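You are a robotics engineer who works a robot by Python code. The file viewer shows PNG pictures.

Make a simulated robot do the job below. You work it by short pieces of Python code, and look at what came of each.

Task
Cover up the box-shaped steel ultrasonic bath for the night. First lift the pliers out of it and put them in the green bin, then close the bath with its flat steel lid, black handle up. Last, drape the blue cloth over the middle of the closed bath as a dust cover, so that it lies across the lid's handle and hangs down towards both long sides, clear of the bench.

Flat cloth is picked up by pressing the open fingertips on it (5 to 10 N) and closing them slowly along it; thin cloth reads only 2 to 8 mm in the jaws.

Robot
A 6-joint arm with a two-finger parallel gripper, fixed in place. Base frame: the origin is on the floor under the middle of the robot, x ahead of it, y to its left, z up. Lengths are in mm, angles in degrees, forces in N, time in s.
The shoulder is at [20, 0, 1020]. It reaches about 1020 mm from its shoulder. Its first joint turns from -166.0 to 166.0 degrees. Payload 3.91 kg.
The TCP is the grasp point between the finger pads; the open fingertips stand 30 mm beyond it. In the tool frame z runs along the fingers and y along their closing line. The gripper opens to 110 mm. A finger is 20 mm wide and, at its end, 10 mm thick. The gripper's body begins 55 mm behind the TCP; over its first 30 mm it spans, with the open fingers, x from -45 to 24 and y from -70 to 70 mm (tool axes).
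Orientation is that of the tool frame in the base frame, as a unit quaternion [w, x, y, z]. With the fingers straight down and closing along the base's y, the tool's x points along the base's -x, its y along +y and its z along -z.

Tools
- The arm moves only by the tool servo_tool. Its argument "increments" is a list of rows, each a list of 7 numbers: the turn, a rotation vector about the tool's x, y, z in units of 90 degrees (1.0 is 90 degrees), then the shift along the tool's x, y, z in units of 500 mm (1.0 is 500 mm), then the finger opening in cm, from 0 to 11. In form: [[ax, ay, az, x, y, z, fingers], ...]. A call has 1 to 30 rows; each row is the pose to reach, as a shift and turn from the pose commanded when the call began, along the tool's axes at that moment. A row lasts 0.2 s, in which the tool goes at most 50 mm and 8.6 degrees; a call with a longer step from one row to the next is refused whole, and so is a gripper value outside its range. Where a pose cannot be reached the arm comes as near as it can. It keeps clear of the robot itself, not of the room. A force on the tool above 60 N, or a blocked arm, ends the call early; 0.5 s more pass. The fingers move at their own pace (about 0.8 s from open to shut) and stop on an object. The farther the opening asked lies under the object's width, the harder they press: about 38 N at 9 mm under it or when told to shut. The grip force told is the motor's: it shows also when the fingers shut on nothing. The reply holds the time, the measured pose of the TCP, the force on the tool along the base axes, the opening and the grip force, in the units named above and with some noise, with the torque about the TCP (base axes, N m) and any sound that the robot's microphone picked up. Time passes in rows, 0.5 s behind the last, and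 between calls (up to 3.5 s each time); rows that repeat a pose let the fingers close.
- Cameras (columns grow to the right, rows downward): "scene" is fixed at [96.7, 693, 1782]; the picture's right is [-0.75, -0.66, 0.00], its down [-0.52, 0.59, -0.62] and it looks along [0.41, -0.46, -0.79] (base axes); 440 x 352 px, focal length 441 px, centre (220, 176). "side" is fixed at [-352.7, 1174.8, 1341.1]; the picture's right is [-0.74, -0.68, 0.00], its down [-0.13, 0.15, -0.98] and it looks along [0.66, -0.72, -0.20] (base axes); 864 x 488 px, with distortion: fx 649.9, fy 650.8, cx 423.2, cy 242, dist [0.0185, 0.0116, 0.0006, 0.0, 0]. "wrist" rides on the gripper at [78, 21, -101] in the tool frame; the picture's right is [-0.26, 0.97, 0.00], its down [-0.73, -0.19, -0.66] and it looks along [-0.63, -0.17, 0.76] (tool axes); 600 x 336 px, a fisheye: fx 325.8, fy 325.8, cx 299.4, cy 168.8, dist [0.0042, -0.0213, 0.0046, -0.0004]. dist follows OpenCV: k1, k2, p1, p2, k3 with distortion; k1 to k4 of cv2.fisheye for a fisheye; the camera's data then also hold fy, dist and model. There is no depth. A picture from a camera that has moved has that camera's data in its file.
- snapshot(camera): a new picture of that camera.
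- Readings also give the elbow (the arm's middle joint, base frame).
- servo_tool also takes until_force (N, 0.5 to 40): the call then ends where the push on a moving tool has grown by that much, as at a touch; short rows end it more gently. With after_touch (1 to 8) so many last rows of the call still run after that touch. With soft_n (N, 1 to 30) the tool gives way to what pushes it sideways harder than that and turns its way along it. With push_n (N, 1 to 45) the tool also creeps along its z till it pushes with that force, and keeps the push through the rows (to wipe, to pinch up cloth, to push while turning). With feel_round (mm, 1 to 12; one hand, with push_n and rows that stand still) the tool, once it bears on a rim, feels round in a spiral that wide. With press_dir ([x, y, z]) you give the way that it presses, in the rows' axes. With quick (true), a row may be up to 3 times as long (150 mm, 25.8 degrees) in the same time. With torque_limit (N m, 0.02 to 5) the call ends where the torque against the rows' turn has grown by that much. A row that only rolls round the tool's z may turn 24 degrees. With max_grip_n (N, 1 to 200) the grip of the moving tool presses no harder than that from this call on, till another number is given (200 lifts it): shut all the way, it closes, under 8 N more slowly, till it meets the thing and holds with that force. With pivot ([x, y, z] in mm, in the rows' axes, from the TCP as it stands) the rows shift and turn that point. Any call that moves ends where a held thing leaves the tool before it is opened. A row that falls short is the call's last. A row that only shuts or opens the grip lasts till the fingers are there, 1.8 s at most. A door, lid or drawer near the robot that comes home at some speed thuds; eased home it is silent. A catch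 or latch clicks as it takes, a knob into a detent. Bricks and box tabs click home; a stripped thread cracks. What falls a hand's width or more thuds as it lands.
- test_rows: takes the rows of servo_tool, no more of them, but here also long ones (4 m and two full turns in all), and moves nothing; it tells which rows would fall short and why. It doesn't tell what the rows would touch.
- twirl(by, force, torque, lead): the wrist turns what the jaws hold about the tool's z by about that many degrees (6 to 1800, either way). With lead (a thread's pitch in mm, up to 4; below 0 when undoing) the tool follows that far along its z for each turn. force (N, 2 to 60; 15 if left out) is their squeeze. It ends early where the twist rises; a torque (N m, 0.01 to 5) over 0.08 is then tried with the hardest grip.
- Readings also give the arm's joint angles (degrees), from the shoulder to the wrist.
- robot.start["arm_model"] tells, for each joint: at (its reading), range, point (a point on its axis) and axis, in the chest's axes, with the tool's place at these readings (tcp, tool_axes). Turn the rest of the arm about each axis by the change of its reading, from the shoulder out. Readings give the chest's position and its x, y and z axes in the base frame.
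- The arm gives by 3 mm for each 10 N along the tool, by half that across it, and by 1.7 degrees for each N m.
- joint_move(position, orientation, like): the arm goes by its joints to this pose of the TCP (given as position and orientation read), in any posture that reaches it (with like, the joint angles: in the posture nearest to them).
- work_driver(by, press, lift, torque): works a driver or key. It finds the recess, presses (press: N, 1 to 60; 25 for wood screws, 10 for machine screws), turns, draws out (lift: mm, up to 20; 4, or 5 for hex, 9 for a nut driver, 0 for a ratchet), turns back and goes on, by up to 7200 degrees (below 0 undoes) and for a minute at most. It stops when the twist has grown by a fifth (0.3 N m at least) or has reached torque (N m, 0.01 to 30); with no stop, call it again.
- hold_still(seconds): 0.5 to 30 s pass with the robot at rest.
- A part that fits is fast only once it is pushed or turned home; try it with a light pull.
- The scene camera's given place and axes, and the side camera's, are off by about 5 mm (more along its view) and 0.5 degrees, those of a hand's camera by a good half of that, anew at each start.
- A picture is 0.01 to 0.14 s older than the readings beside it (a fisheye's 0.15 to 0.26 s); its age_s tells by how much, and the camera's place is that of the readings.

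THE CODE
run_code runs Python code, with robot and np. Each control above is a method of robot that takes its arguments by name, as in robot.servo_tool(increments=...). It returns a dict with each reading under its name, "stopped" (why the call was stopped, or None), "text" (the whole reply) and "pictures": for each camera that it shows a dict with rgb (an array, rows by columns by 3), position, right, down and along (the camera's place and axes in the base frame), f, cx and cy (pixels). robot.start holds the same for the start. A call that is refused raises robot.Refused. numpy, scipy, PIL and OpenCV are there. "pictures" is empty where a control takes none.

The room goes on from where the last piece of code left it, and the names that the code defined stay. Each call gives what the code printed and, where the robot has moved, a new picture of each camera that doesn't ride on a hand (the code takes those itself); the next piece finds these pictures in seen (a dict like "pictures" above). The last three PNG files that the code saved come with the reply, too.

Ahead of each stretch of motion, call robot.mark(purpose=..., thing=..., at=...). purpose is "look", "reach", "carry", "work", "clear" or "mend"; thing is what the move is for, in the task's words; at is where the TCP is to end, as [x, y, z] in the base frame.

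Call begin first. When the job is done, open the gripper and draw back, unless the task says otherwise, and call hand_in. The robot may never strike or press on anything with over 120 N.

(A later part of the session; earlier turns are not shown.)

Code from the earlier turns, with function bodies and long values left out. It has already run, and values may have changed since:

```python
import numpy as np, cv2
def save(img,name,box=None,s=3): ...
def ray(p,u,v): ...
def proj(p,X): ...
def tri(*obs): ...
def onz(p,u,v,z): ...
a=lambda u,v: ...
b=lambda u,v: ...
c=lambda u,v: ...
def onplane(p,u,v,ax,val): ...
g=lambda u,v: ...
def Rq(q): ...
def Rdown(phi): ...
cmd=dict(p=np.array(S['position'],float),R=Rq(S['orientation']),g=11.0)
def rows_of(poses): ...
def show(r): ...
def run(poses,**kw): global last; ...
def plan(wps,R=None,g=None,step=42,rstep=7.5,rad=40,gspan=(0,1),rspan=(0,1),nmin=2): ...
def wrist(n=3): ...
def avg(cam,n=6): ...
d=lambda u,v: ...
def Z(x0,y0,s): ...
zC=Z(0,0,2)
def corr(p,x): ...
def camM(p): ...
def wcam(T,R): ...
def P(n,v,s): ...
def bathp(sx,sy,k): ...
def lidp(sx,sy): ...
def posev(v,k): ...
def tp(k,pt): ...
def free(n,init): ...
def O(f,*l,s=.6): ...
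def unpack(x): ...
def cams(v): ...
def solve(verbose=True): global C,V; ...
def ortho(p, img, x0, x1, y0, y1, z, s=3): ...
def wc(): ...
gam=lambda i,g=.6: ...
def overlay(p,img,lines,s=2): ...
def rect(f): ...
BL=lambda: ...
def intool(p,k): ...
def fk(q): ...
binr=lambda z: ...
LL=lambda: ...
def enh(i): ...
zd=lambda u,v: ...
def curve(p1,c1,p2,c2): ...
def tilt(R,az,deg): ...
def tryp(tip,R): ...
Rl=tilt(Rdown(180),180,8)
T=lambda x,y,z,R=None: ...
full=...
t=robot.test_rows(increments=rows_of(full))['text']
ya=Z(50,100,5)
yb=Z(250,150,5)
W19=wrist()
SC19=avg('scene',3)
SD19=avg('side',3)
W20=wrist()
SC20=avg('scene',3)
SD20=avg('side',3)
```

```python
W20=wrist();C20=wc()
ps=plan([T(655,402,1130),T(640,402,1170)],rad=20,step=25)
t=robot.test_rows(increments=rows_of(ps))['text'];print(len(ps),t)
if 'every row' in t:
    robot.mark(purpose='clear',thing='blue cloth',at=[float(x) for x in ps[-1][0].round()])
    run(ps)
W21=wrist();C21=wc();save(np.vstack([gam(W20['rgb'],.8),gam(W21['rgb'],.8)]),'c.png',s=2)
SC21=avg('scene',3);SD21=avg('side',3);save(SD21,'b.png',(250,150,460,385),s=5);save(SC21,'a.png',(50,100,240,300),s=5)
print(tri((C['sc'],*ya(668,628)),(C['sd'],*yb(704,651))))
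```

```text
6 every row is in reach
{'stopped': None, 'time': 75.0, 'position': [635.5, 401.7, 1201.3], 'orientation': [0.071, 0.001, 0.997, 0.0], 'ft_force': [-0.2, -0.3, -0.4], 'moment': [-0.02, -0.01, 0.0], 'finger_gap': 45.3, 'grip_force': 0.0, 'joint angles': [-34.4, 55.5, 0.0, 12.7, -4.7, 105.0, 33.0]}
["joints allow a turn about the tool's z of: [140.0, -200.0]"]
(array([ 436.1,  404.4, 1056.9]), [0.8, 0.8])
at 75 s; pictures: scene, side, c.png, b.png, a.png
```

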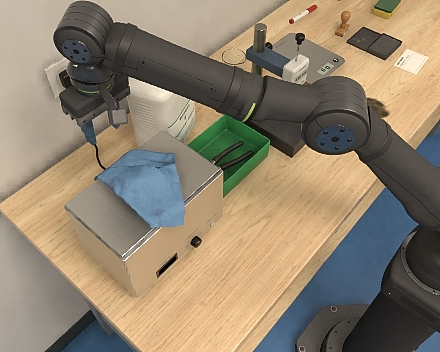

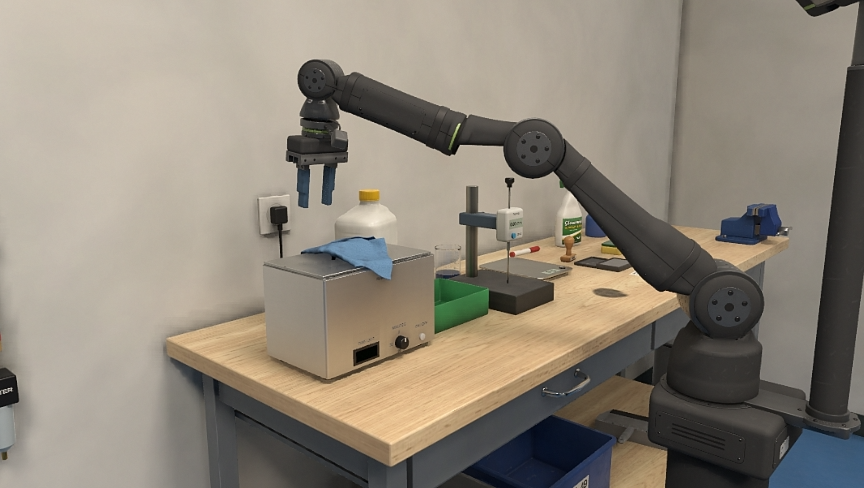

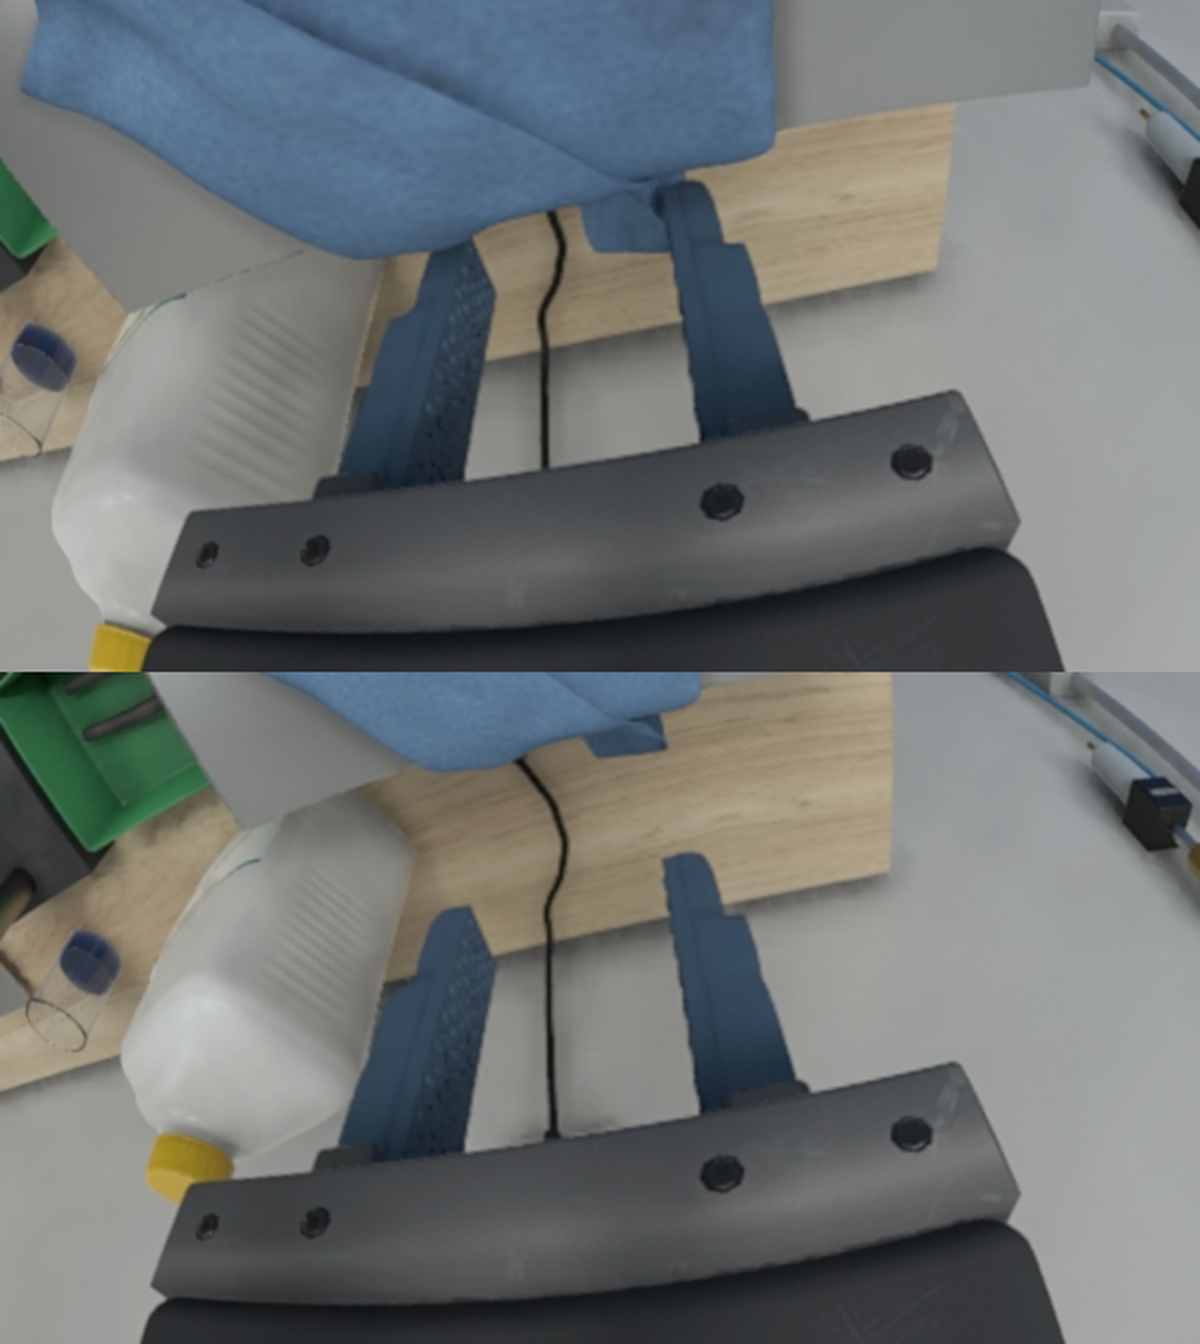

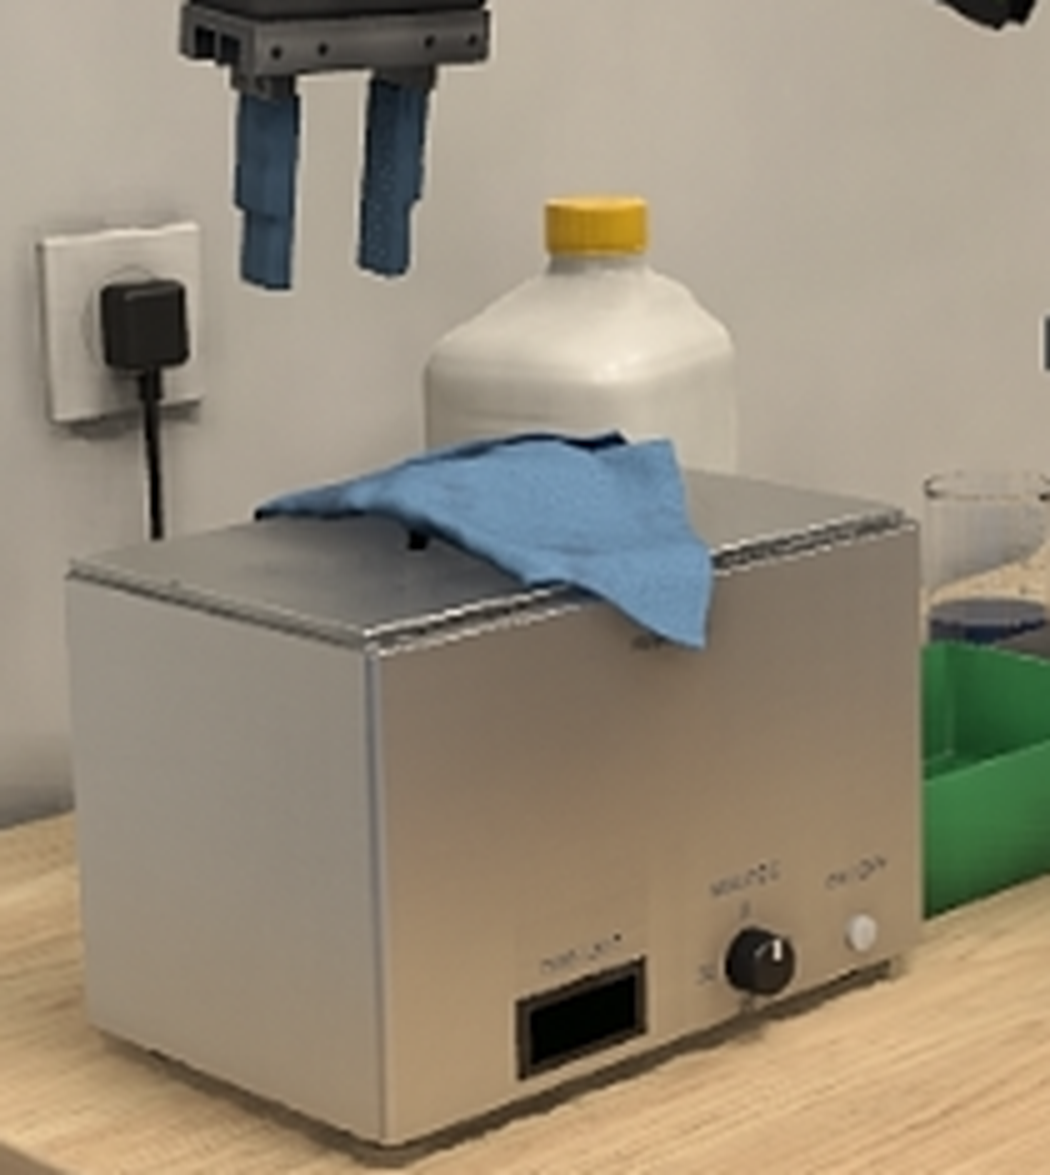

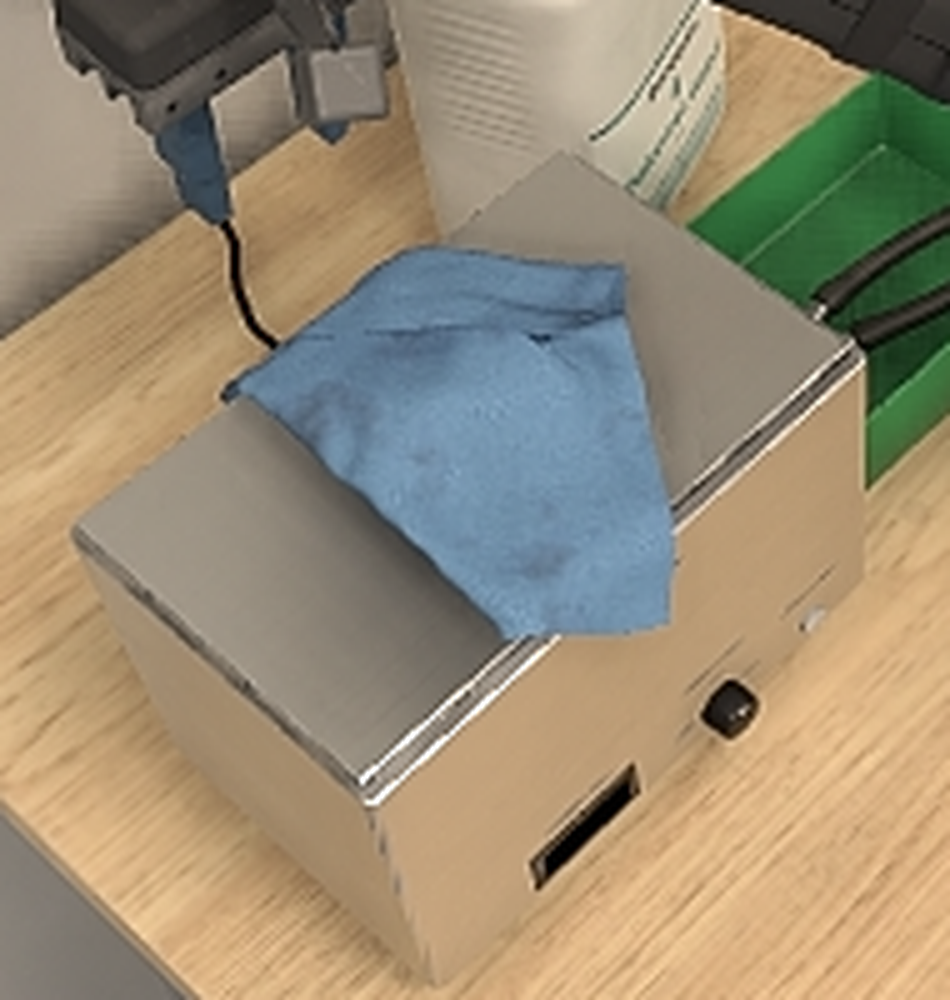

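```python
print('back end',tri((C20,*zC(595,251)),(C21,*zC(595,757-672))))
print('back end 2',tri((C21,*zC(665,747-672)),(C['sc'],*ya(221,397))))
print('A',tri((C['sc'],*ya(626,266)),(C['sd'],*yb(620,432)),(C20,*zC(21,88))))
print([onz(C['sc'],*ya(*u),z) for u,z in[((506,637),1084),((675,527),1082),((240,392),1085),((425,250),1085),((365,495),1105),((545,340),1110)]])
save(ortho(C['sc'],SC21,400,700,240,560,1090,3),'a.png',s=1)
```

```text
back end (array([ 636.3,  410. , 1099.1]), [0.4, 0.4])
back end 2 (array([ 678. ,  434.6, 1022.1]), [0.3, 0.3])
A (array([ 553.2,  319.8, 1105.8]), [10.8, 9.2, 2.1])
[array([ 465.9,  457.4, 1084. ]), array([ 454.,  381., 1082.]), array([ 626.5,  449.5, 1085. ]), array([ 627. ,  350.9, 1085. ]), array([ 538.7,  456.8, 1105. ]), array([ 538.4,  363.7, 1110. ])]
at 75 s; pictures: a.png
```

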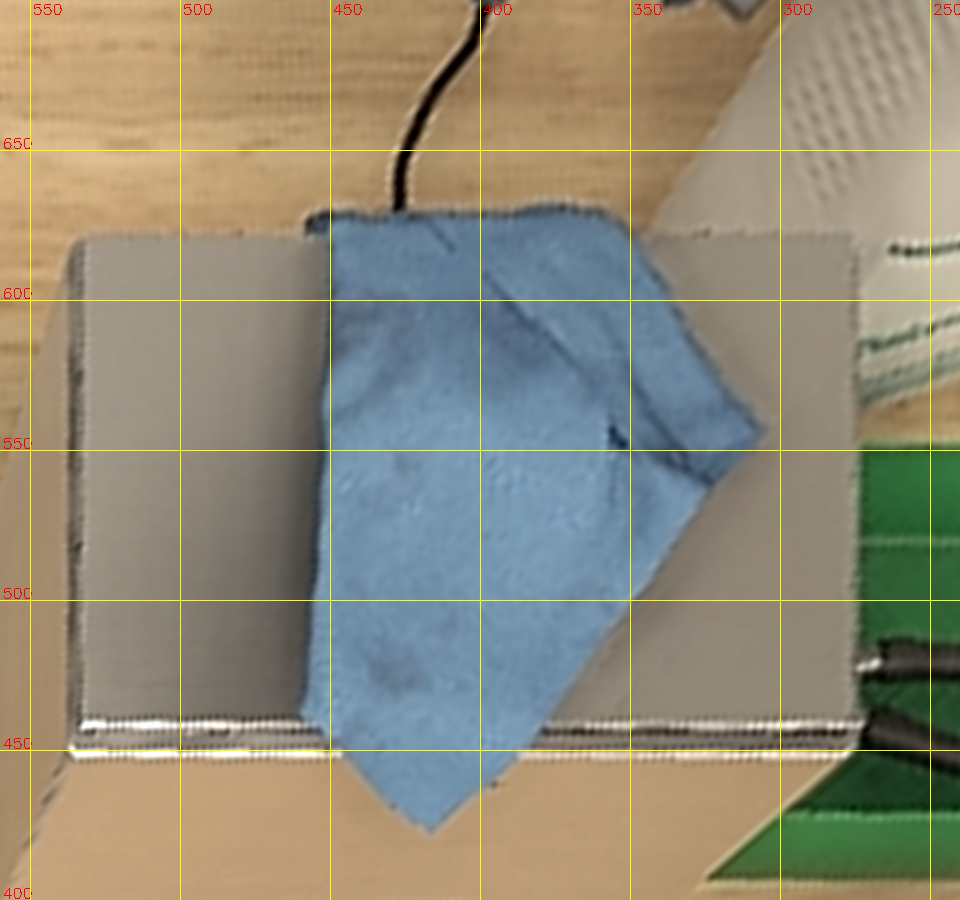

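```python
Rh=tilt(Rdown(90),180,85)
print(Rh.as_matrix().round(2))
pre=T(415,409,1076,Rh)
ps=plan([(470,406,1205),pre+[-8,0,50],pre],R=Rh,g=6.4,rspan=(.03,.9),rad=50,step=36)
t=robot.test_rows(increments=rows_of(ps+[(T(451,409,1076,Rh),Rh,6.4),(T(410,409,1076,Rh),Rh,6.4),(T(360,409,1070,Rh),Rh,6.4)]))['text'];print(len(ps),t)
if 'every row' in t:
    robot.mark(purpose='mend',thing='blue cloth',at=[float(x) for x in T(451,409,1076,Rh).round()])
    run(ps)
    W22=wrist();C22=wc();save(overlay(C22,gam(W22['rgb'],.8),BL()[:4]),'c.png',s=1)
    SC22=avg('scene',3);SD22=avg('side',3);save(SD22,'b.png',(250,150,520,385),s=4);save(SC22,'a.png',(50,100,300,320),s=4)
```

```text
[[ 0.    0.09  1.  ]
 [ 1.    0.   -0.  ]
 [-0.    1.   -0.09]]
20 would fall short: row 14, 15, 16, 17, 18, 19, 20, 21, 22, 23 (row 14: joint 6 at its end (1 is at the shoulder); short by 18.0 mm and 7.0 degrees; another posture of the arm reaches the last pose)
at 75 s; pictures: scene, side
```

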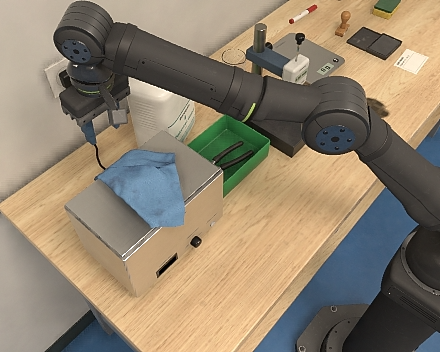

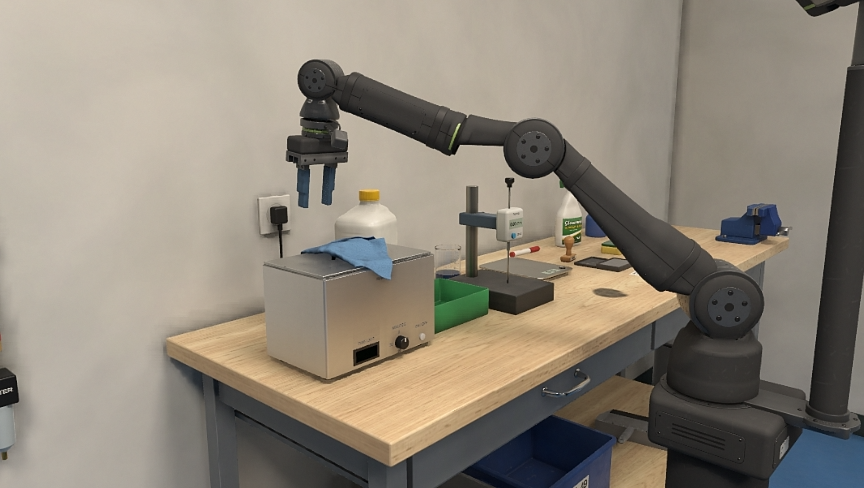

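```python
Rh=tilt(Rdown(270),180,85)
pre=T(415,409,1076,Rh)
ps=plan([(470,406,1205),pre+[-8,0,50],pre],R=Rh,g=6.4,rspan=(.03,.9),rad=50,step=36)
t=robot.test_rows(increments=rows_of(ps+[(T(451,409,1076,Rh),Rh,6.4),(T(410,409,1076,Rh),Rh,6.4),(T(360,409,1070,Rh),Rh,6.4)]))['text'];print(len(ps),t)
pts=[[10*a_,42*b_,30] for a_ in(1,-1) for b_ in(1,-1)]+[[a_,56*b_,-55] for a_ in(24,-45) for b_ in(1,-1)]+[[100,40,-94],[100,0,-94]]
print([ (round(min([ (p+R.apply(q))[2] for q in pts if (p+R.apply(q))[0]>425] or [9999]))) for p,R,g_ in ps])
if 'every row' in t:
    robot.mark(purpose='mend',thing='blue cloth',at=[float(x) for x in T(451,409,1076,Rh).round()])
    run(ps)
    W22=wrist();C22=wc();save(overlay(C22,gam(W22['rgb'],.8),BL()[:4]),'c.png',s=1)
    SC22=avg('scene',3);SD22=avg('side',3);save(SD22,'b.png',(250,150,520,385),s=4);save(SC22,'a.png',(50,100,300,320),s=4)
```

```text
20 every row is in reach
[1169, 1168, 1165, 1162, 1160, 1158, 1156, 1154, 1151, 1145, 1137, 1128, 1117, 1107, 1177, 9999, 9999, 9999, 9999, 9999]
{'stopped': None, 'time': 79.5, 'position': [383.8, 408.8, 1076.5], 'orientation': [0.48, -0.519, 0.521, -0.479], 'ft_force': [-0.6, 0.3, 0.8], 'moment': [-0.01, -0.03, -0.01], 'finger_gap': 62.4, 'grip_force': 0.1, 'joint angles': [-68.7, 29.5, 0.0, 106.1, -102.2, 71.8, 46.8]}
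["joints allow a turn about the tool's z of: [120.0, -210.0]"]
at 80 s; pictures: scene, side, c.png, b.png, a.png
```

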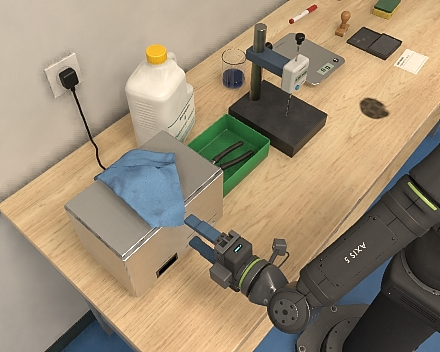

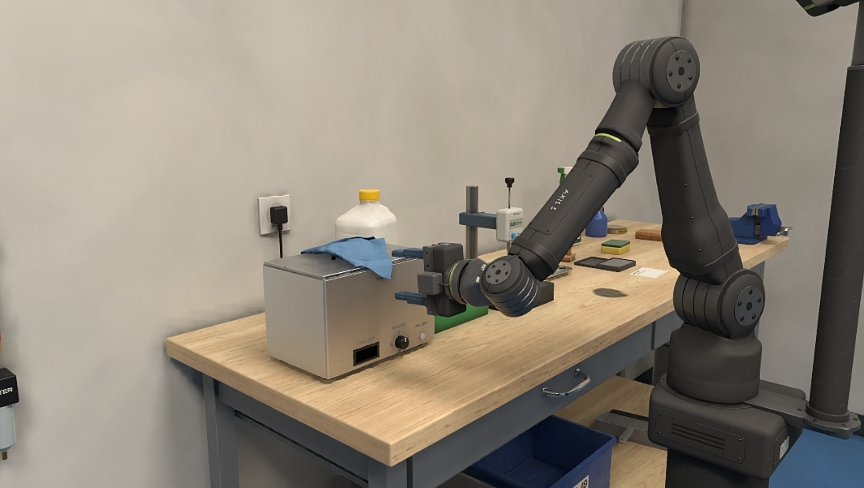

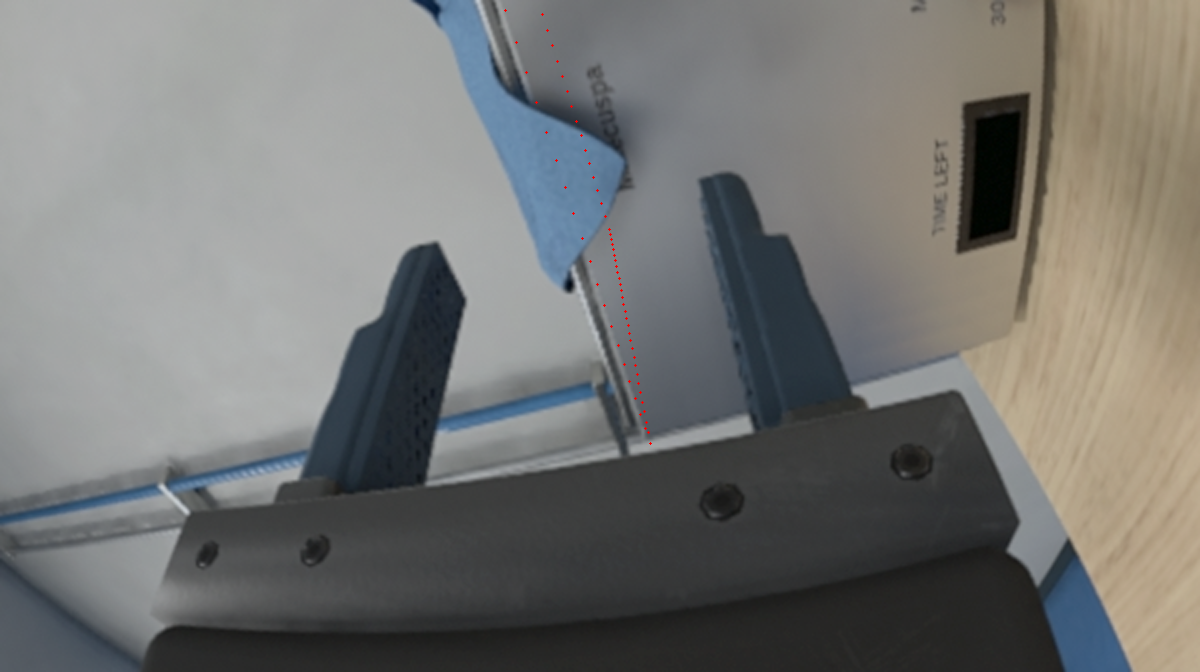

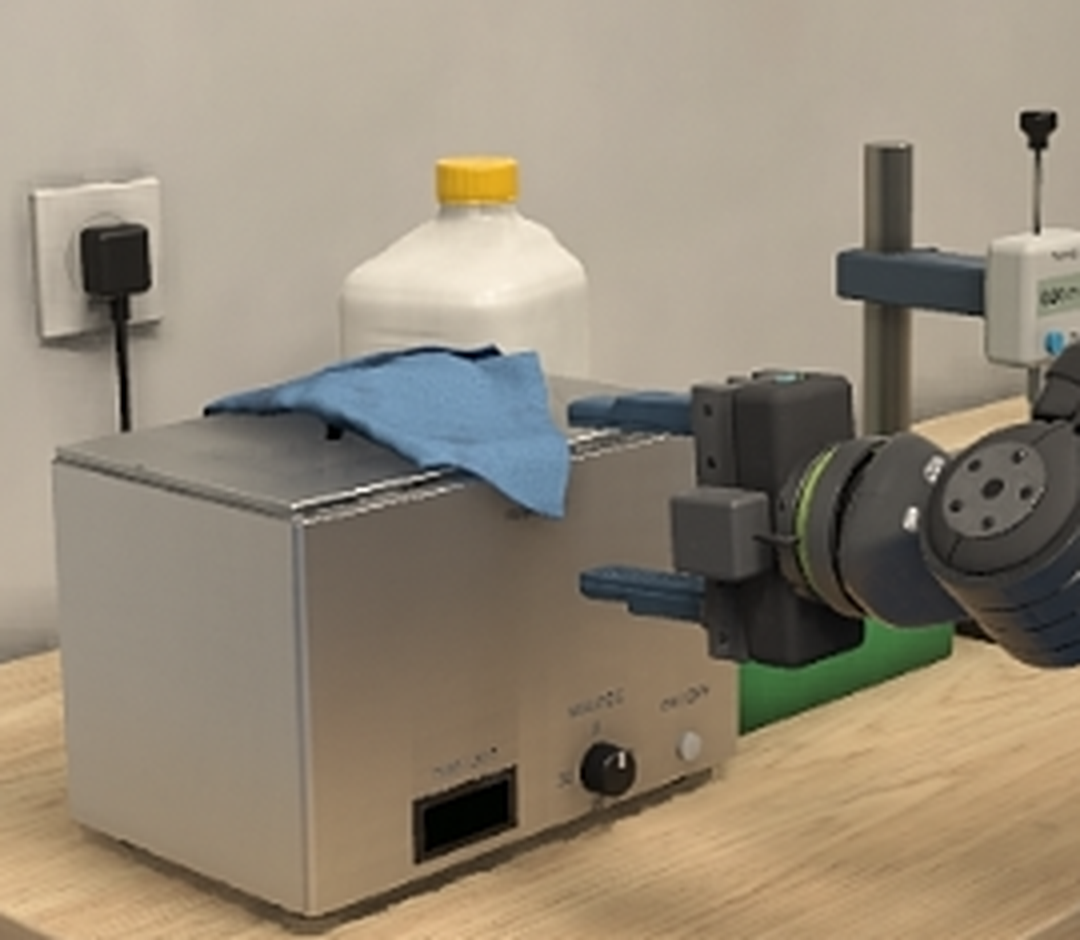

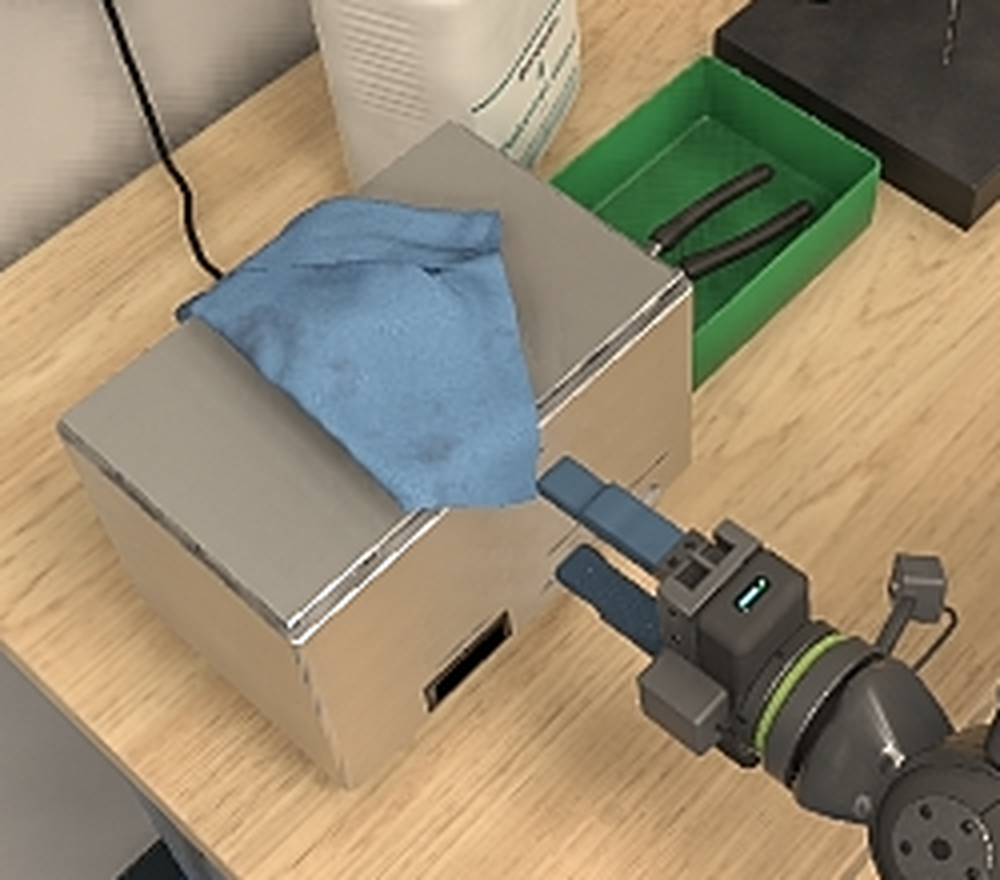

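```python
X,e=tri((C['sc'],*ya(668,628)),(C['sd'],*yb(704,651)),(C22,*zC(627,160)));print(X,e)
yy=float(np.clip(X[1]+1,402,412))
r=run(plan([T(452,yy,1080,Rh)],step=10),until_force=4)
if not r['stopped']:
    run([(cmd['p'],Rh,0.)]*2)
W23=wrist();C23=wc();save(gam(W23['rgb'],.8),'c.png',s=2)
SD23=avg('side',3);save(SD23,'b.png',(280,210,460,330),s=6)
```

```text
[ 436.9  403.3 1056.8] [1.5, 0.7, 1.3]
{'stopped': None, 'time': 81.5, 'position': [420.9, 405.3, 1084.4], 'orientation': [0.479, -0.52, 0.521, -0.479], 'ft_force': [-0.4, 0.0, 0.0], 'moment': [-0.01, 0.0, 0.03], 'finger_gap': 62.4, 'grip_force': 0.1, 'joint angles': [-64.1, 29.8, 0.0, 104.0, -105.0, 68.2, 45.7]}
["joints allow a turn about the tool's z of: [120.0, -210.0]"]
{'stopped': None, 'time': 82.7, 'position': [420.8, 405.3, 1084.5], 'orientation': [0.479, -0.519, 0.521, -0.478], 'ft_force': [0.1, -0.8, 0.1], 'moment': [0.02, -0.03, -0.01], 'finger_gap': 1.7, 'grip_force': 37.7, 'joint angles': [-64.1, 29.8, 0.0, 104.0, -105.0, 68.2, 45.7]}
['mean force: [0.24, -0.16, 0.02]', "joints allow a turn about the tool's z of: [120.0, -210.0]"]
at 83 s; pictures: scene, side, c.png, b.png
```

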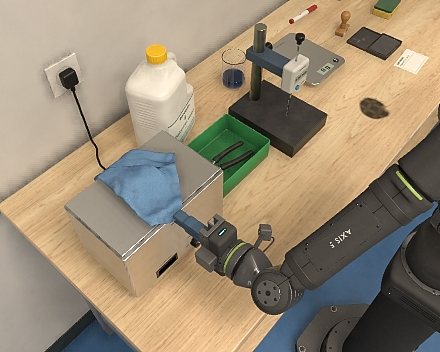

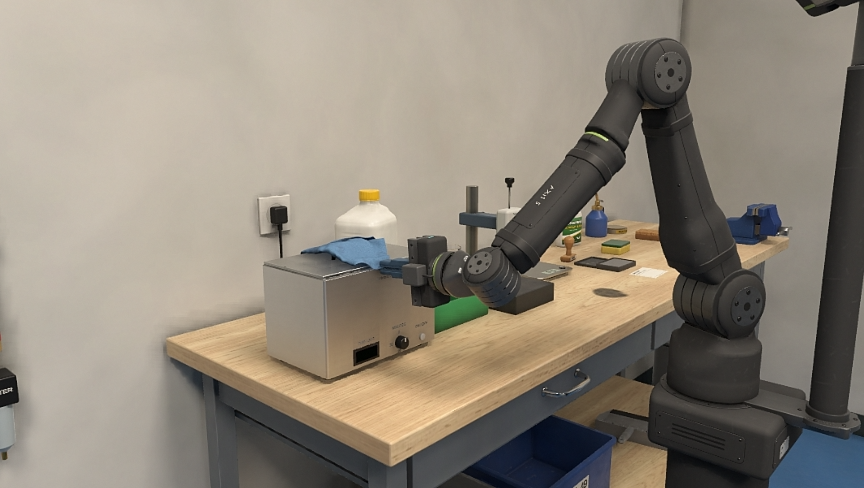

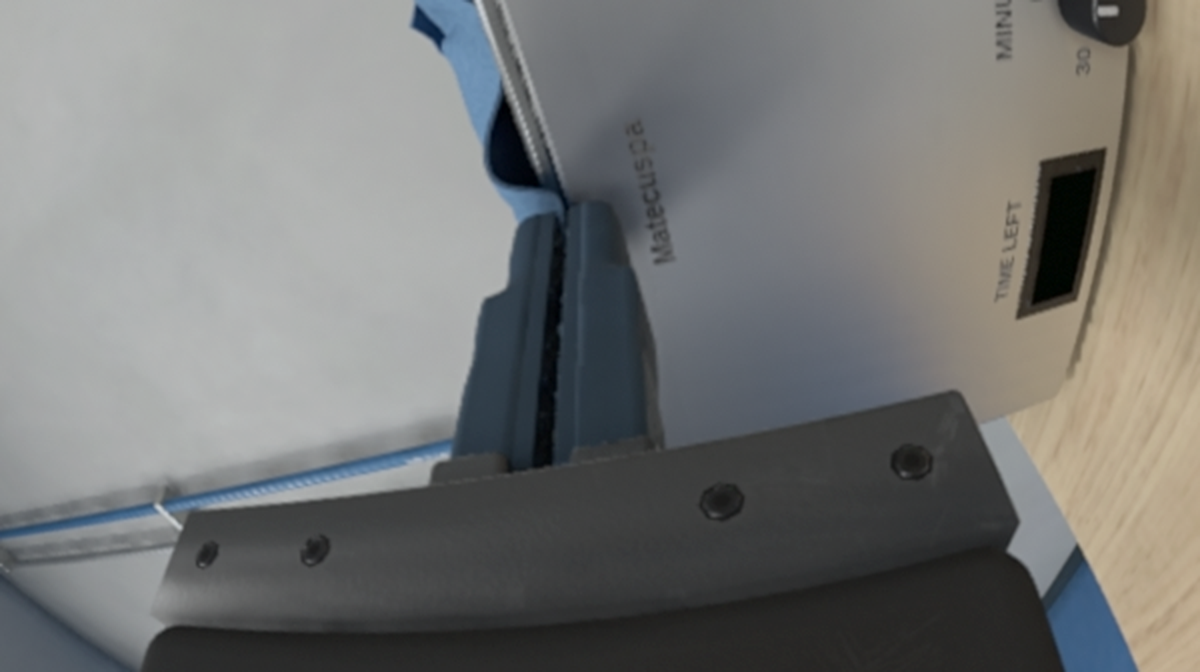

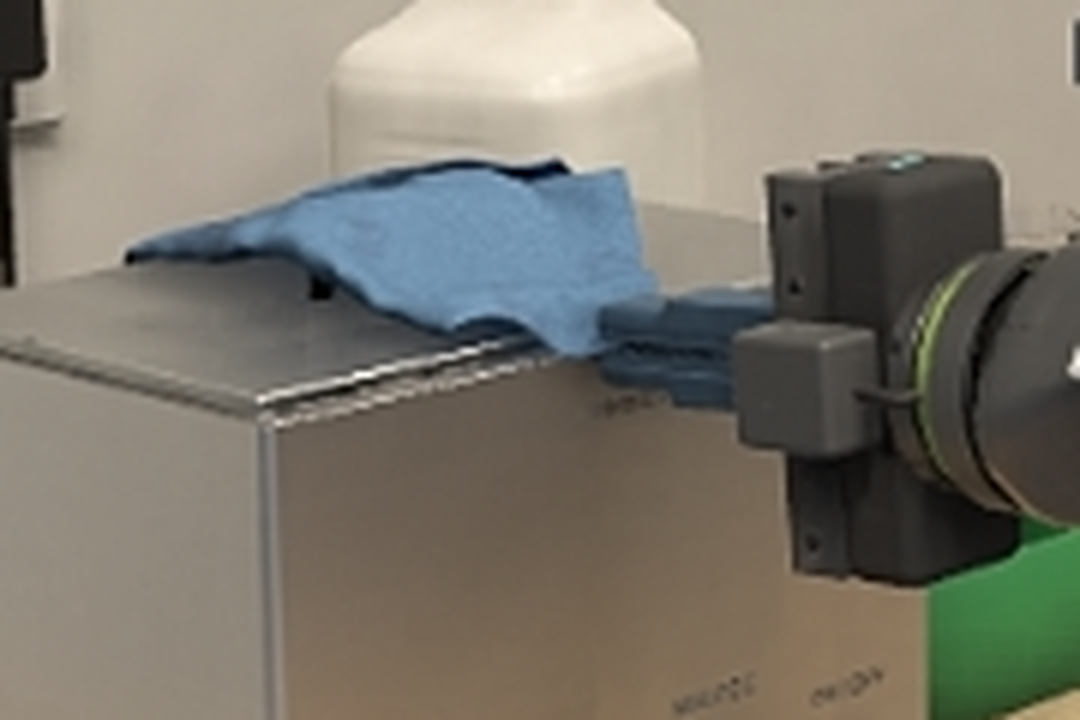

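```python
robot.mark(purpose='mend',thing='blue cloth',at=[float(x) for x in T(410,yy+2,1080,Rh).round()])
r=run(plan([T(410,yy+2,1080,Rh)],step=7))
W24=wrist();C24=wc();save(gam(W24['rgb'],.8),'c.png',s=2)
SC24=avg('scene',3);SD24=avg('side',3);save(SD24,'b.png',(255,210,460,330),s=6)
save(np.hstack([ortho(C['sc'],SC21,380,720,250,550,1090,2.5),ortho(C['sc'],SC24,380,720,250,550,1090,2.5)]),'a.png',s=1)
```

```text
{'stopped': None, 'time': 84.8, 'position': [378.5, 408.1, 1082.9], 'orientation': [0.479, -0.519, 0.521, -0.478], 'ft_force': [1.0, -0.4, 0.5], 'moment': [0.02, 0.0, -0.01], 'finger_gap': 1.7, 'grip_force': 37.9, 'joint angles': [-69.3, 28.3, 0.0, 106.5, -101.4, 72.0, 45.8]}
["joints allow a turn about the tool's z of: [120.0, -210.0]"]
at 85 s; pictures: scene, side, c.png, b.png, a.png
```

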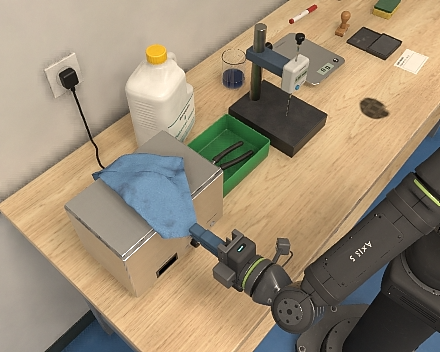

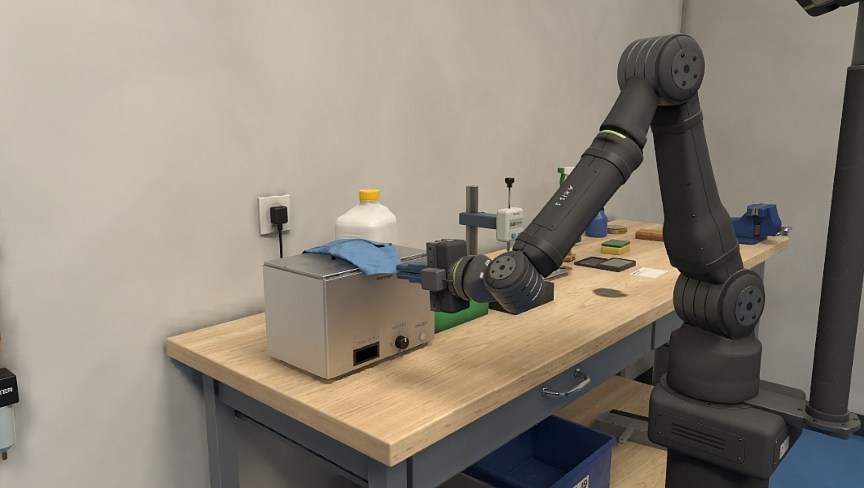

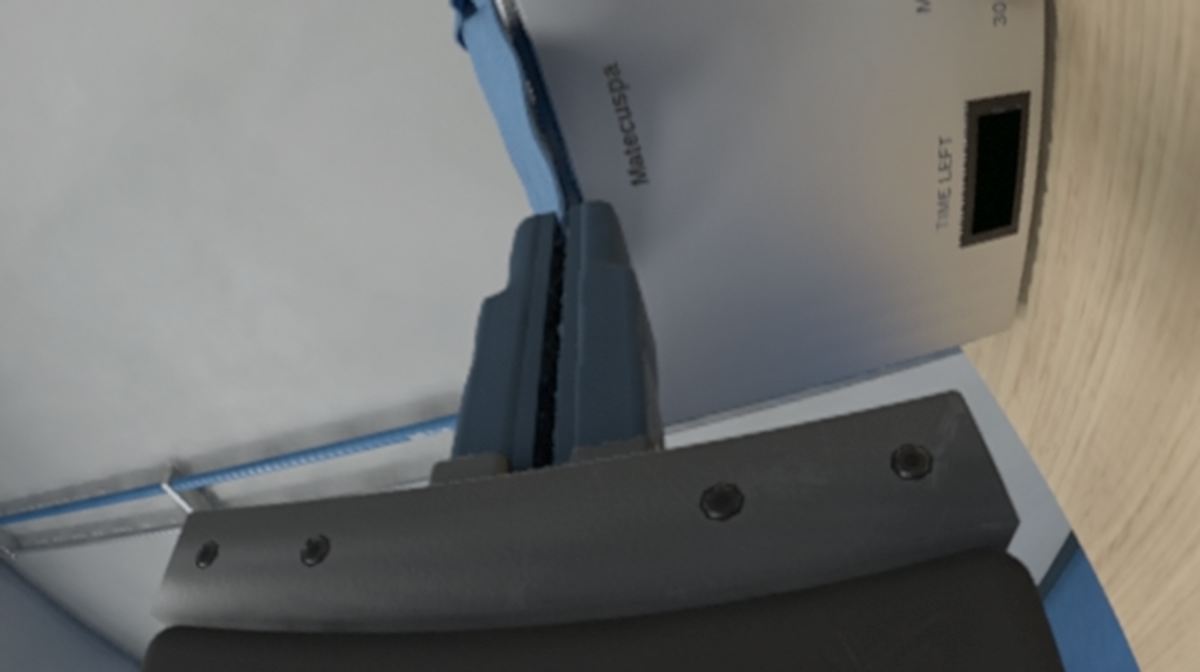

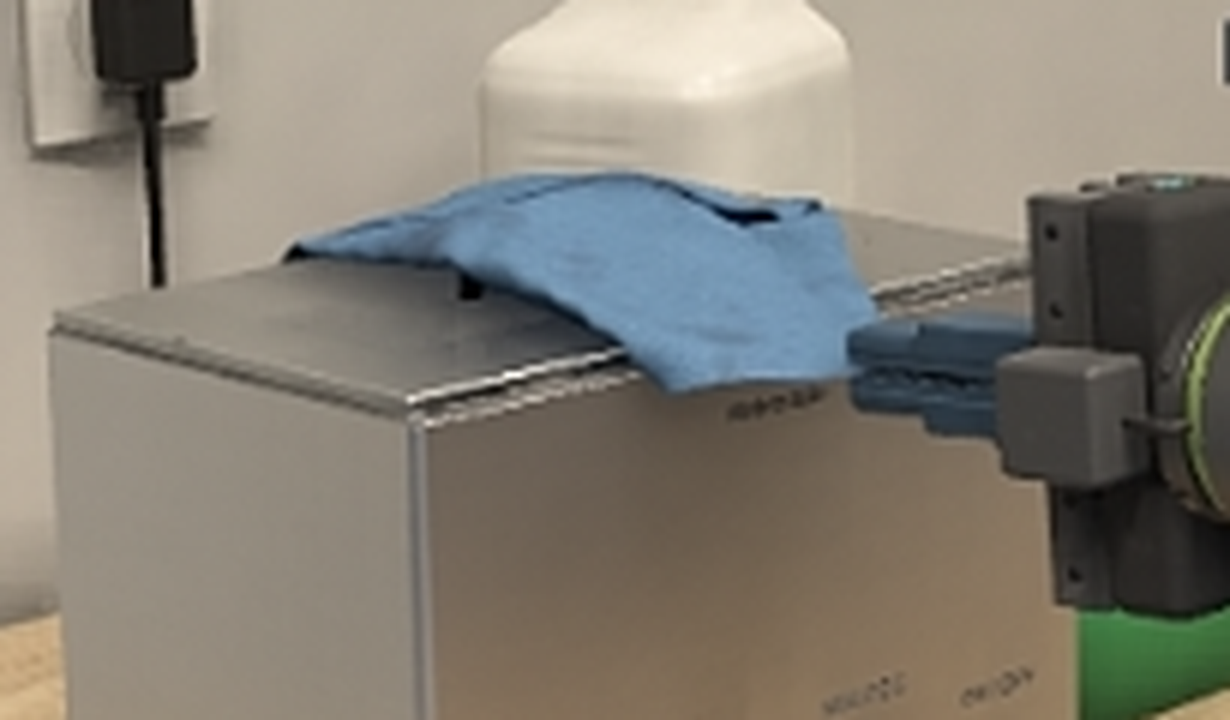

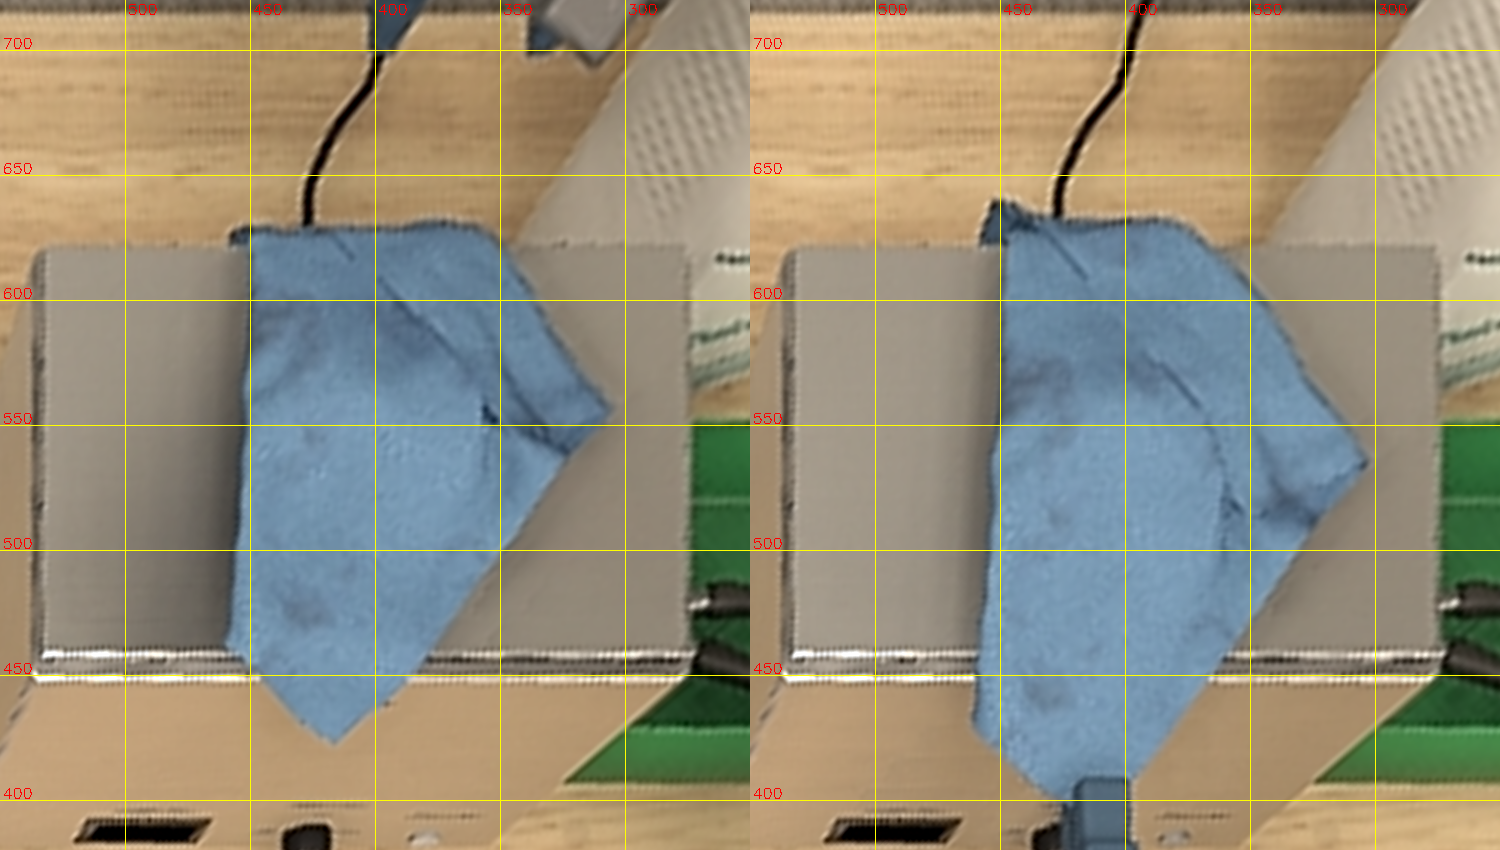

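```python
end=T(335,yy+2,1085,Rh)
robot.mark(purpose='clear',thing='blue cloth',at=[float(x) for x in end.round()])
run([(cmd['p'],Rh,6.0)])
ps=plan([end],step=20)
t=robot.test_rows(increments=rows_of(ps))['text'];print(t)
if 'every row' in t: run(ps)
W25=wrist();C25=wc();save(gam(W25['rgb'],.8),'c.png',s=2)
SC25=avg('scene',4);SD25=avg('side',4);save(SD25,'b.png',(250,150,460,385),s=5);save(SC25,'a.png',(50,100,290,300),s=5)
```

```text
{'stopped': None, 'time': 85.9, 'position': [378.7, 408.1, 1082.8], 'orientation': [0.479, -0.519, 0.521, -0.478], 'ft_force': [0.3, 0.0, 0.0], 'moment': [-0.01, 0.02, -0.01], 'finger_gap': 60.4, 'grip_force': 0.1, 'joint angles': [-69.3, 28.3, 0.0, 106.5, -101.4, 72.0, 45.8]}
['mean force: [-0.04, -0.06, 0.16]', "joints allow a turn about the tool's z of: [120.0, -210.0]"]
every row is in reach
{'stopped': None, 'time': 88.0, 'position': [305.0, 408.0, 1086.9], 'orientation': [0.479, -0.521, 0.521, -0.477], 'ft_force': [0.4, 0.3, 0.3], 'moment': [-0.03, 0.0, -0.04], 'finger_gap': 60.4, 'grip_force': 0.2, 'joint angles': [-78.8, 25.8, 0.0, 109.7, -94.6, 78.7, 45.5]}
["joints allow a turn about the tool's z of: [120.0, -210.0]"]
at 88 s; pictures: scene, side, c.png, b.png, a.png
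```

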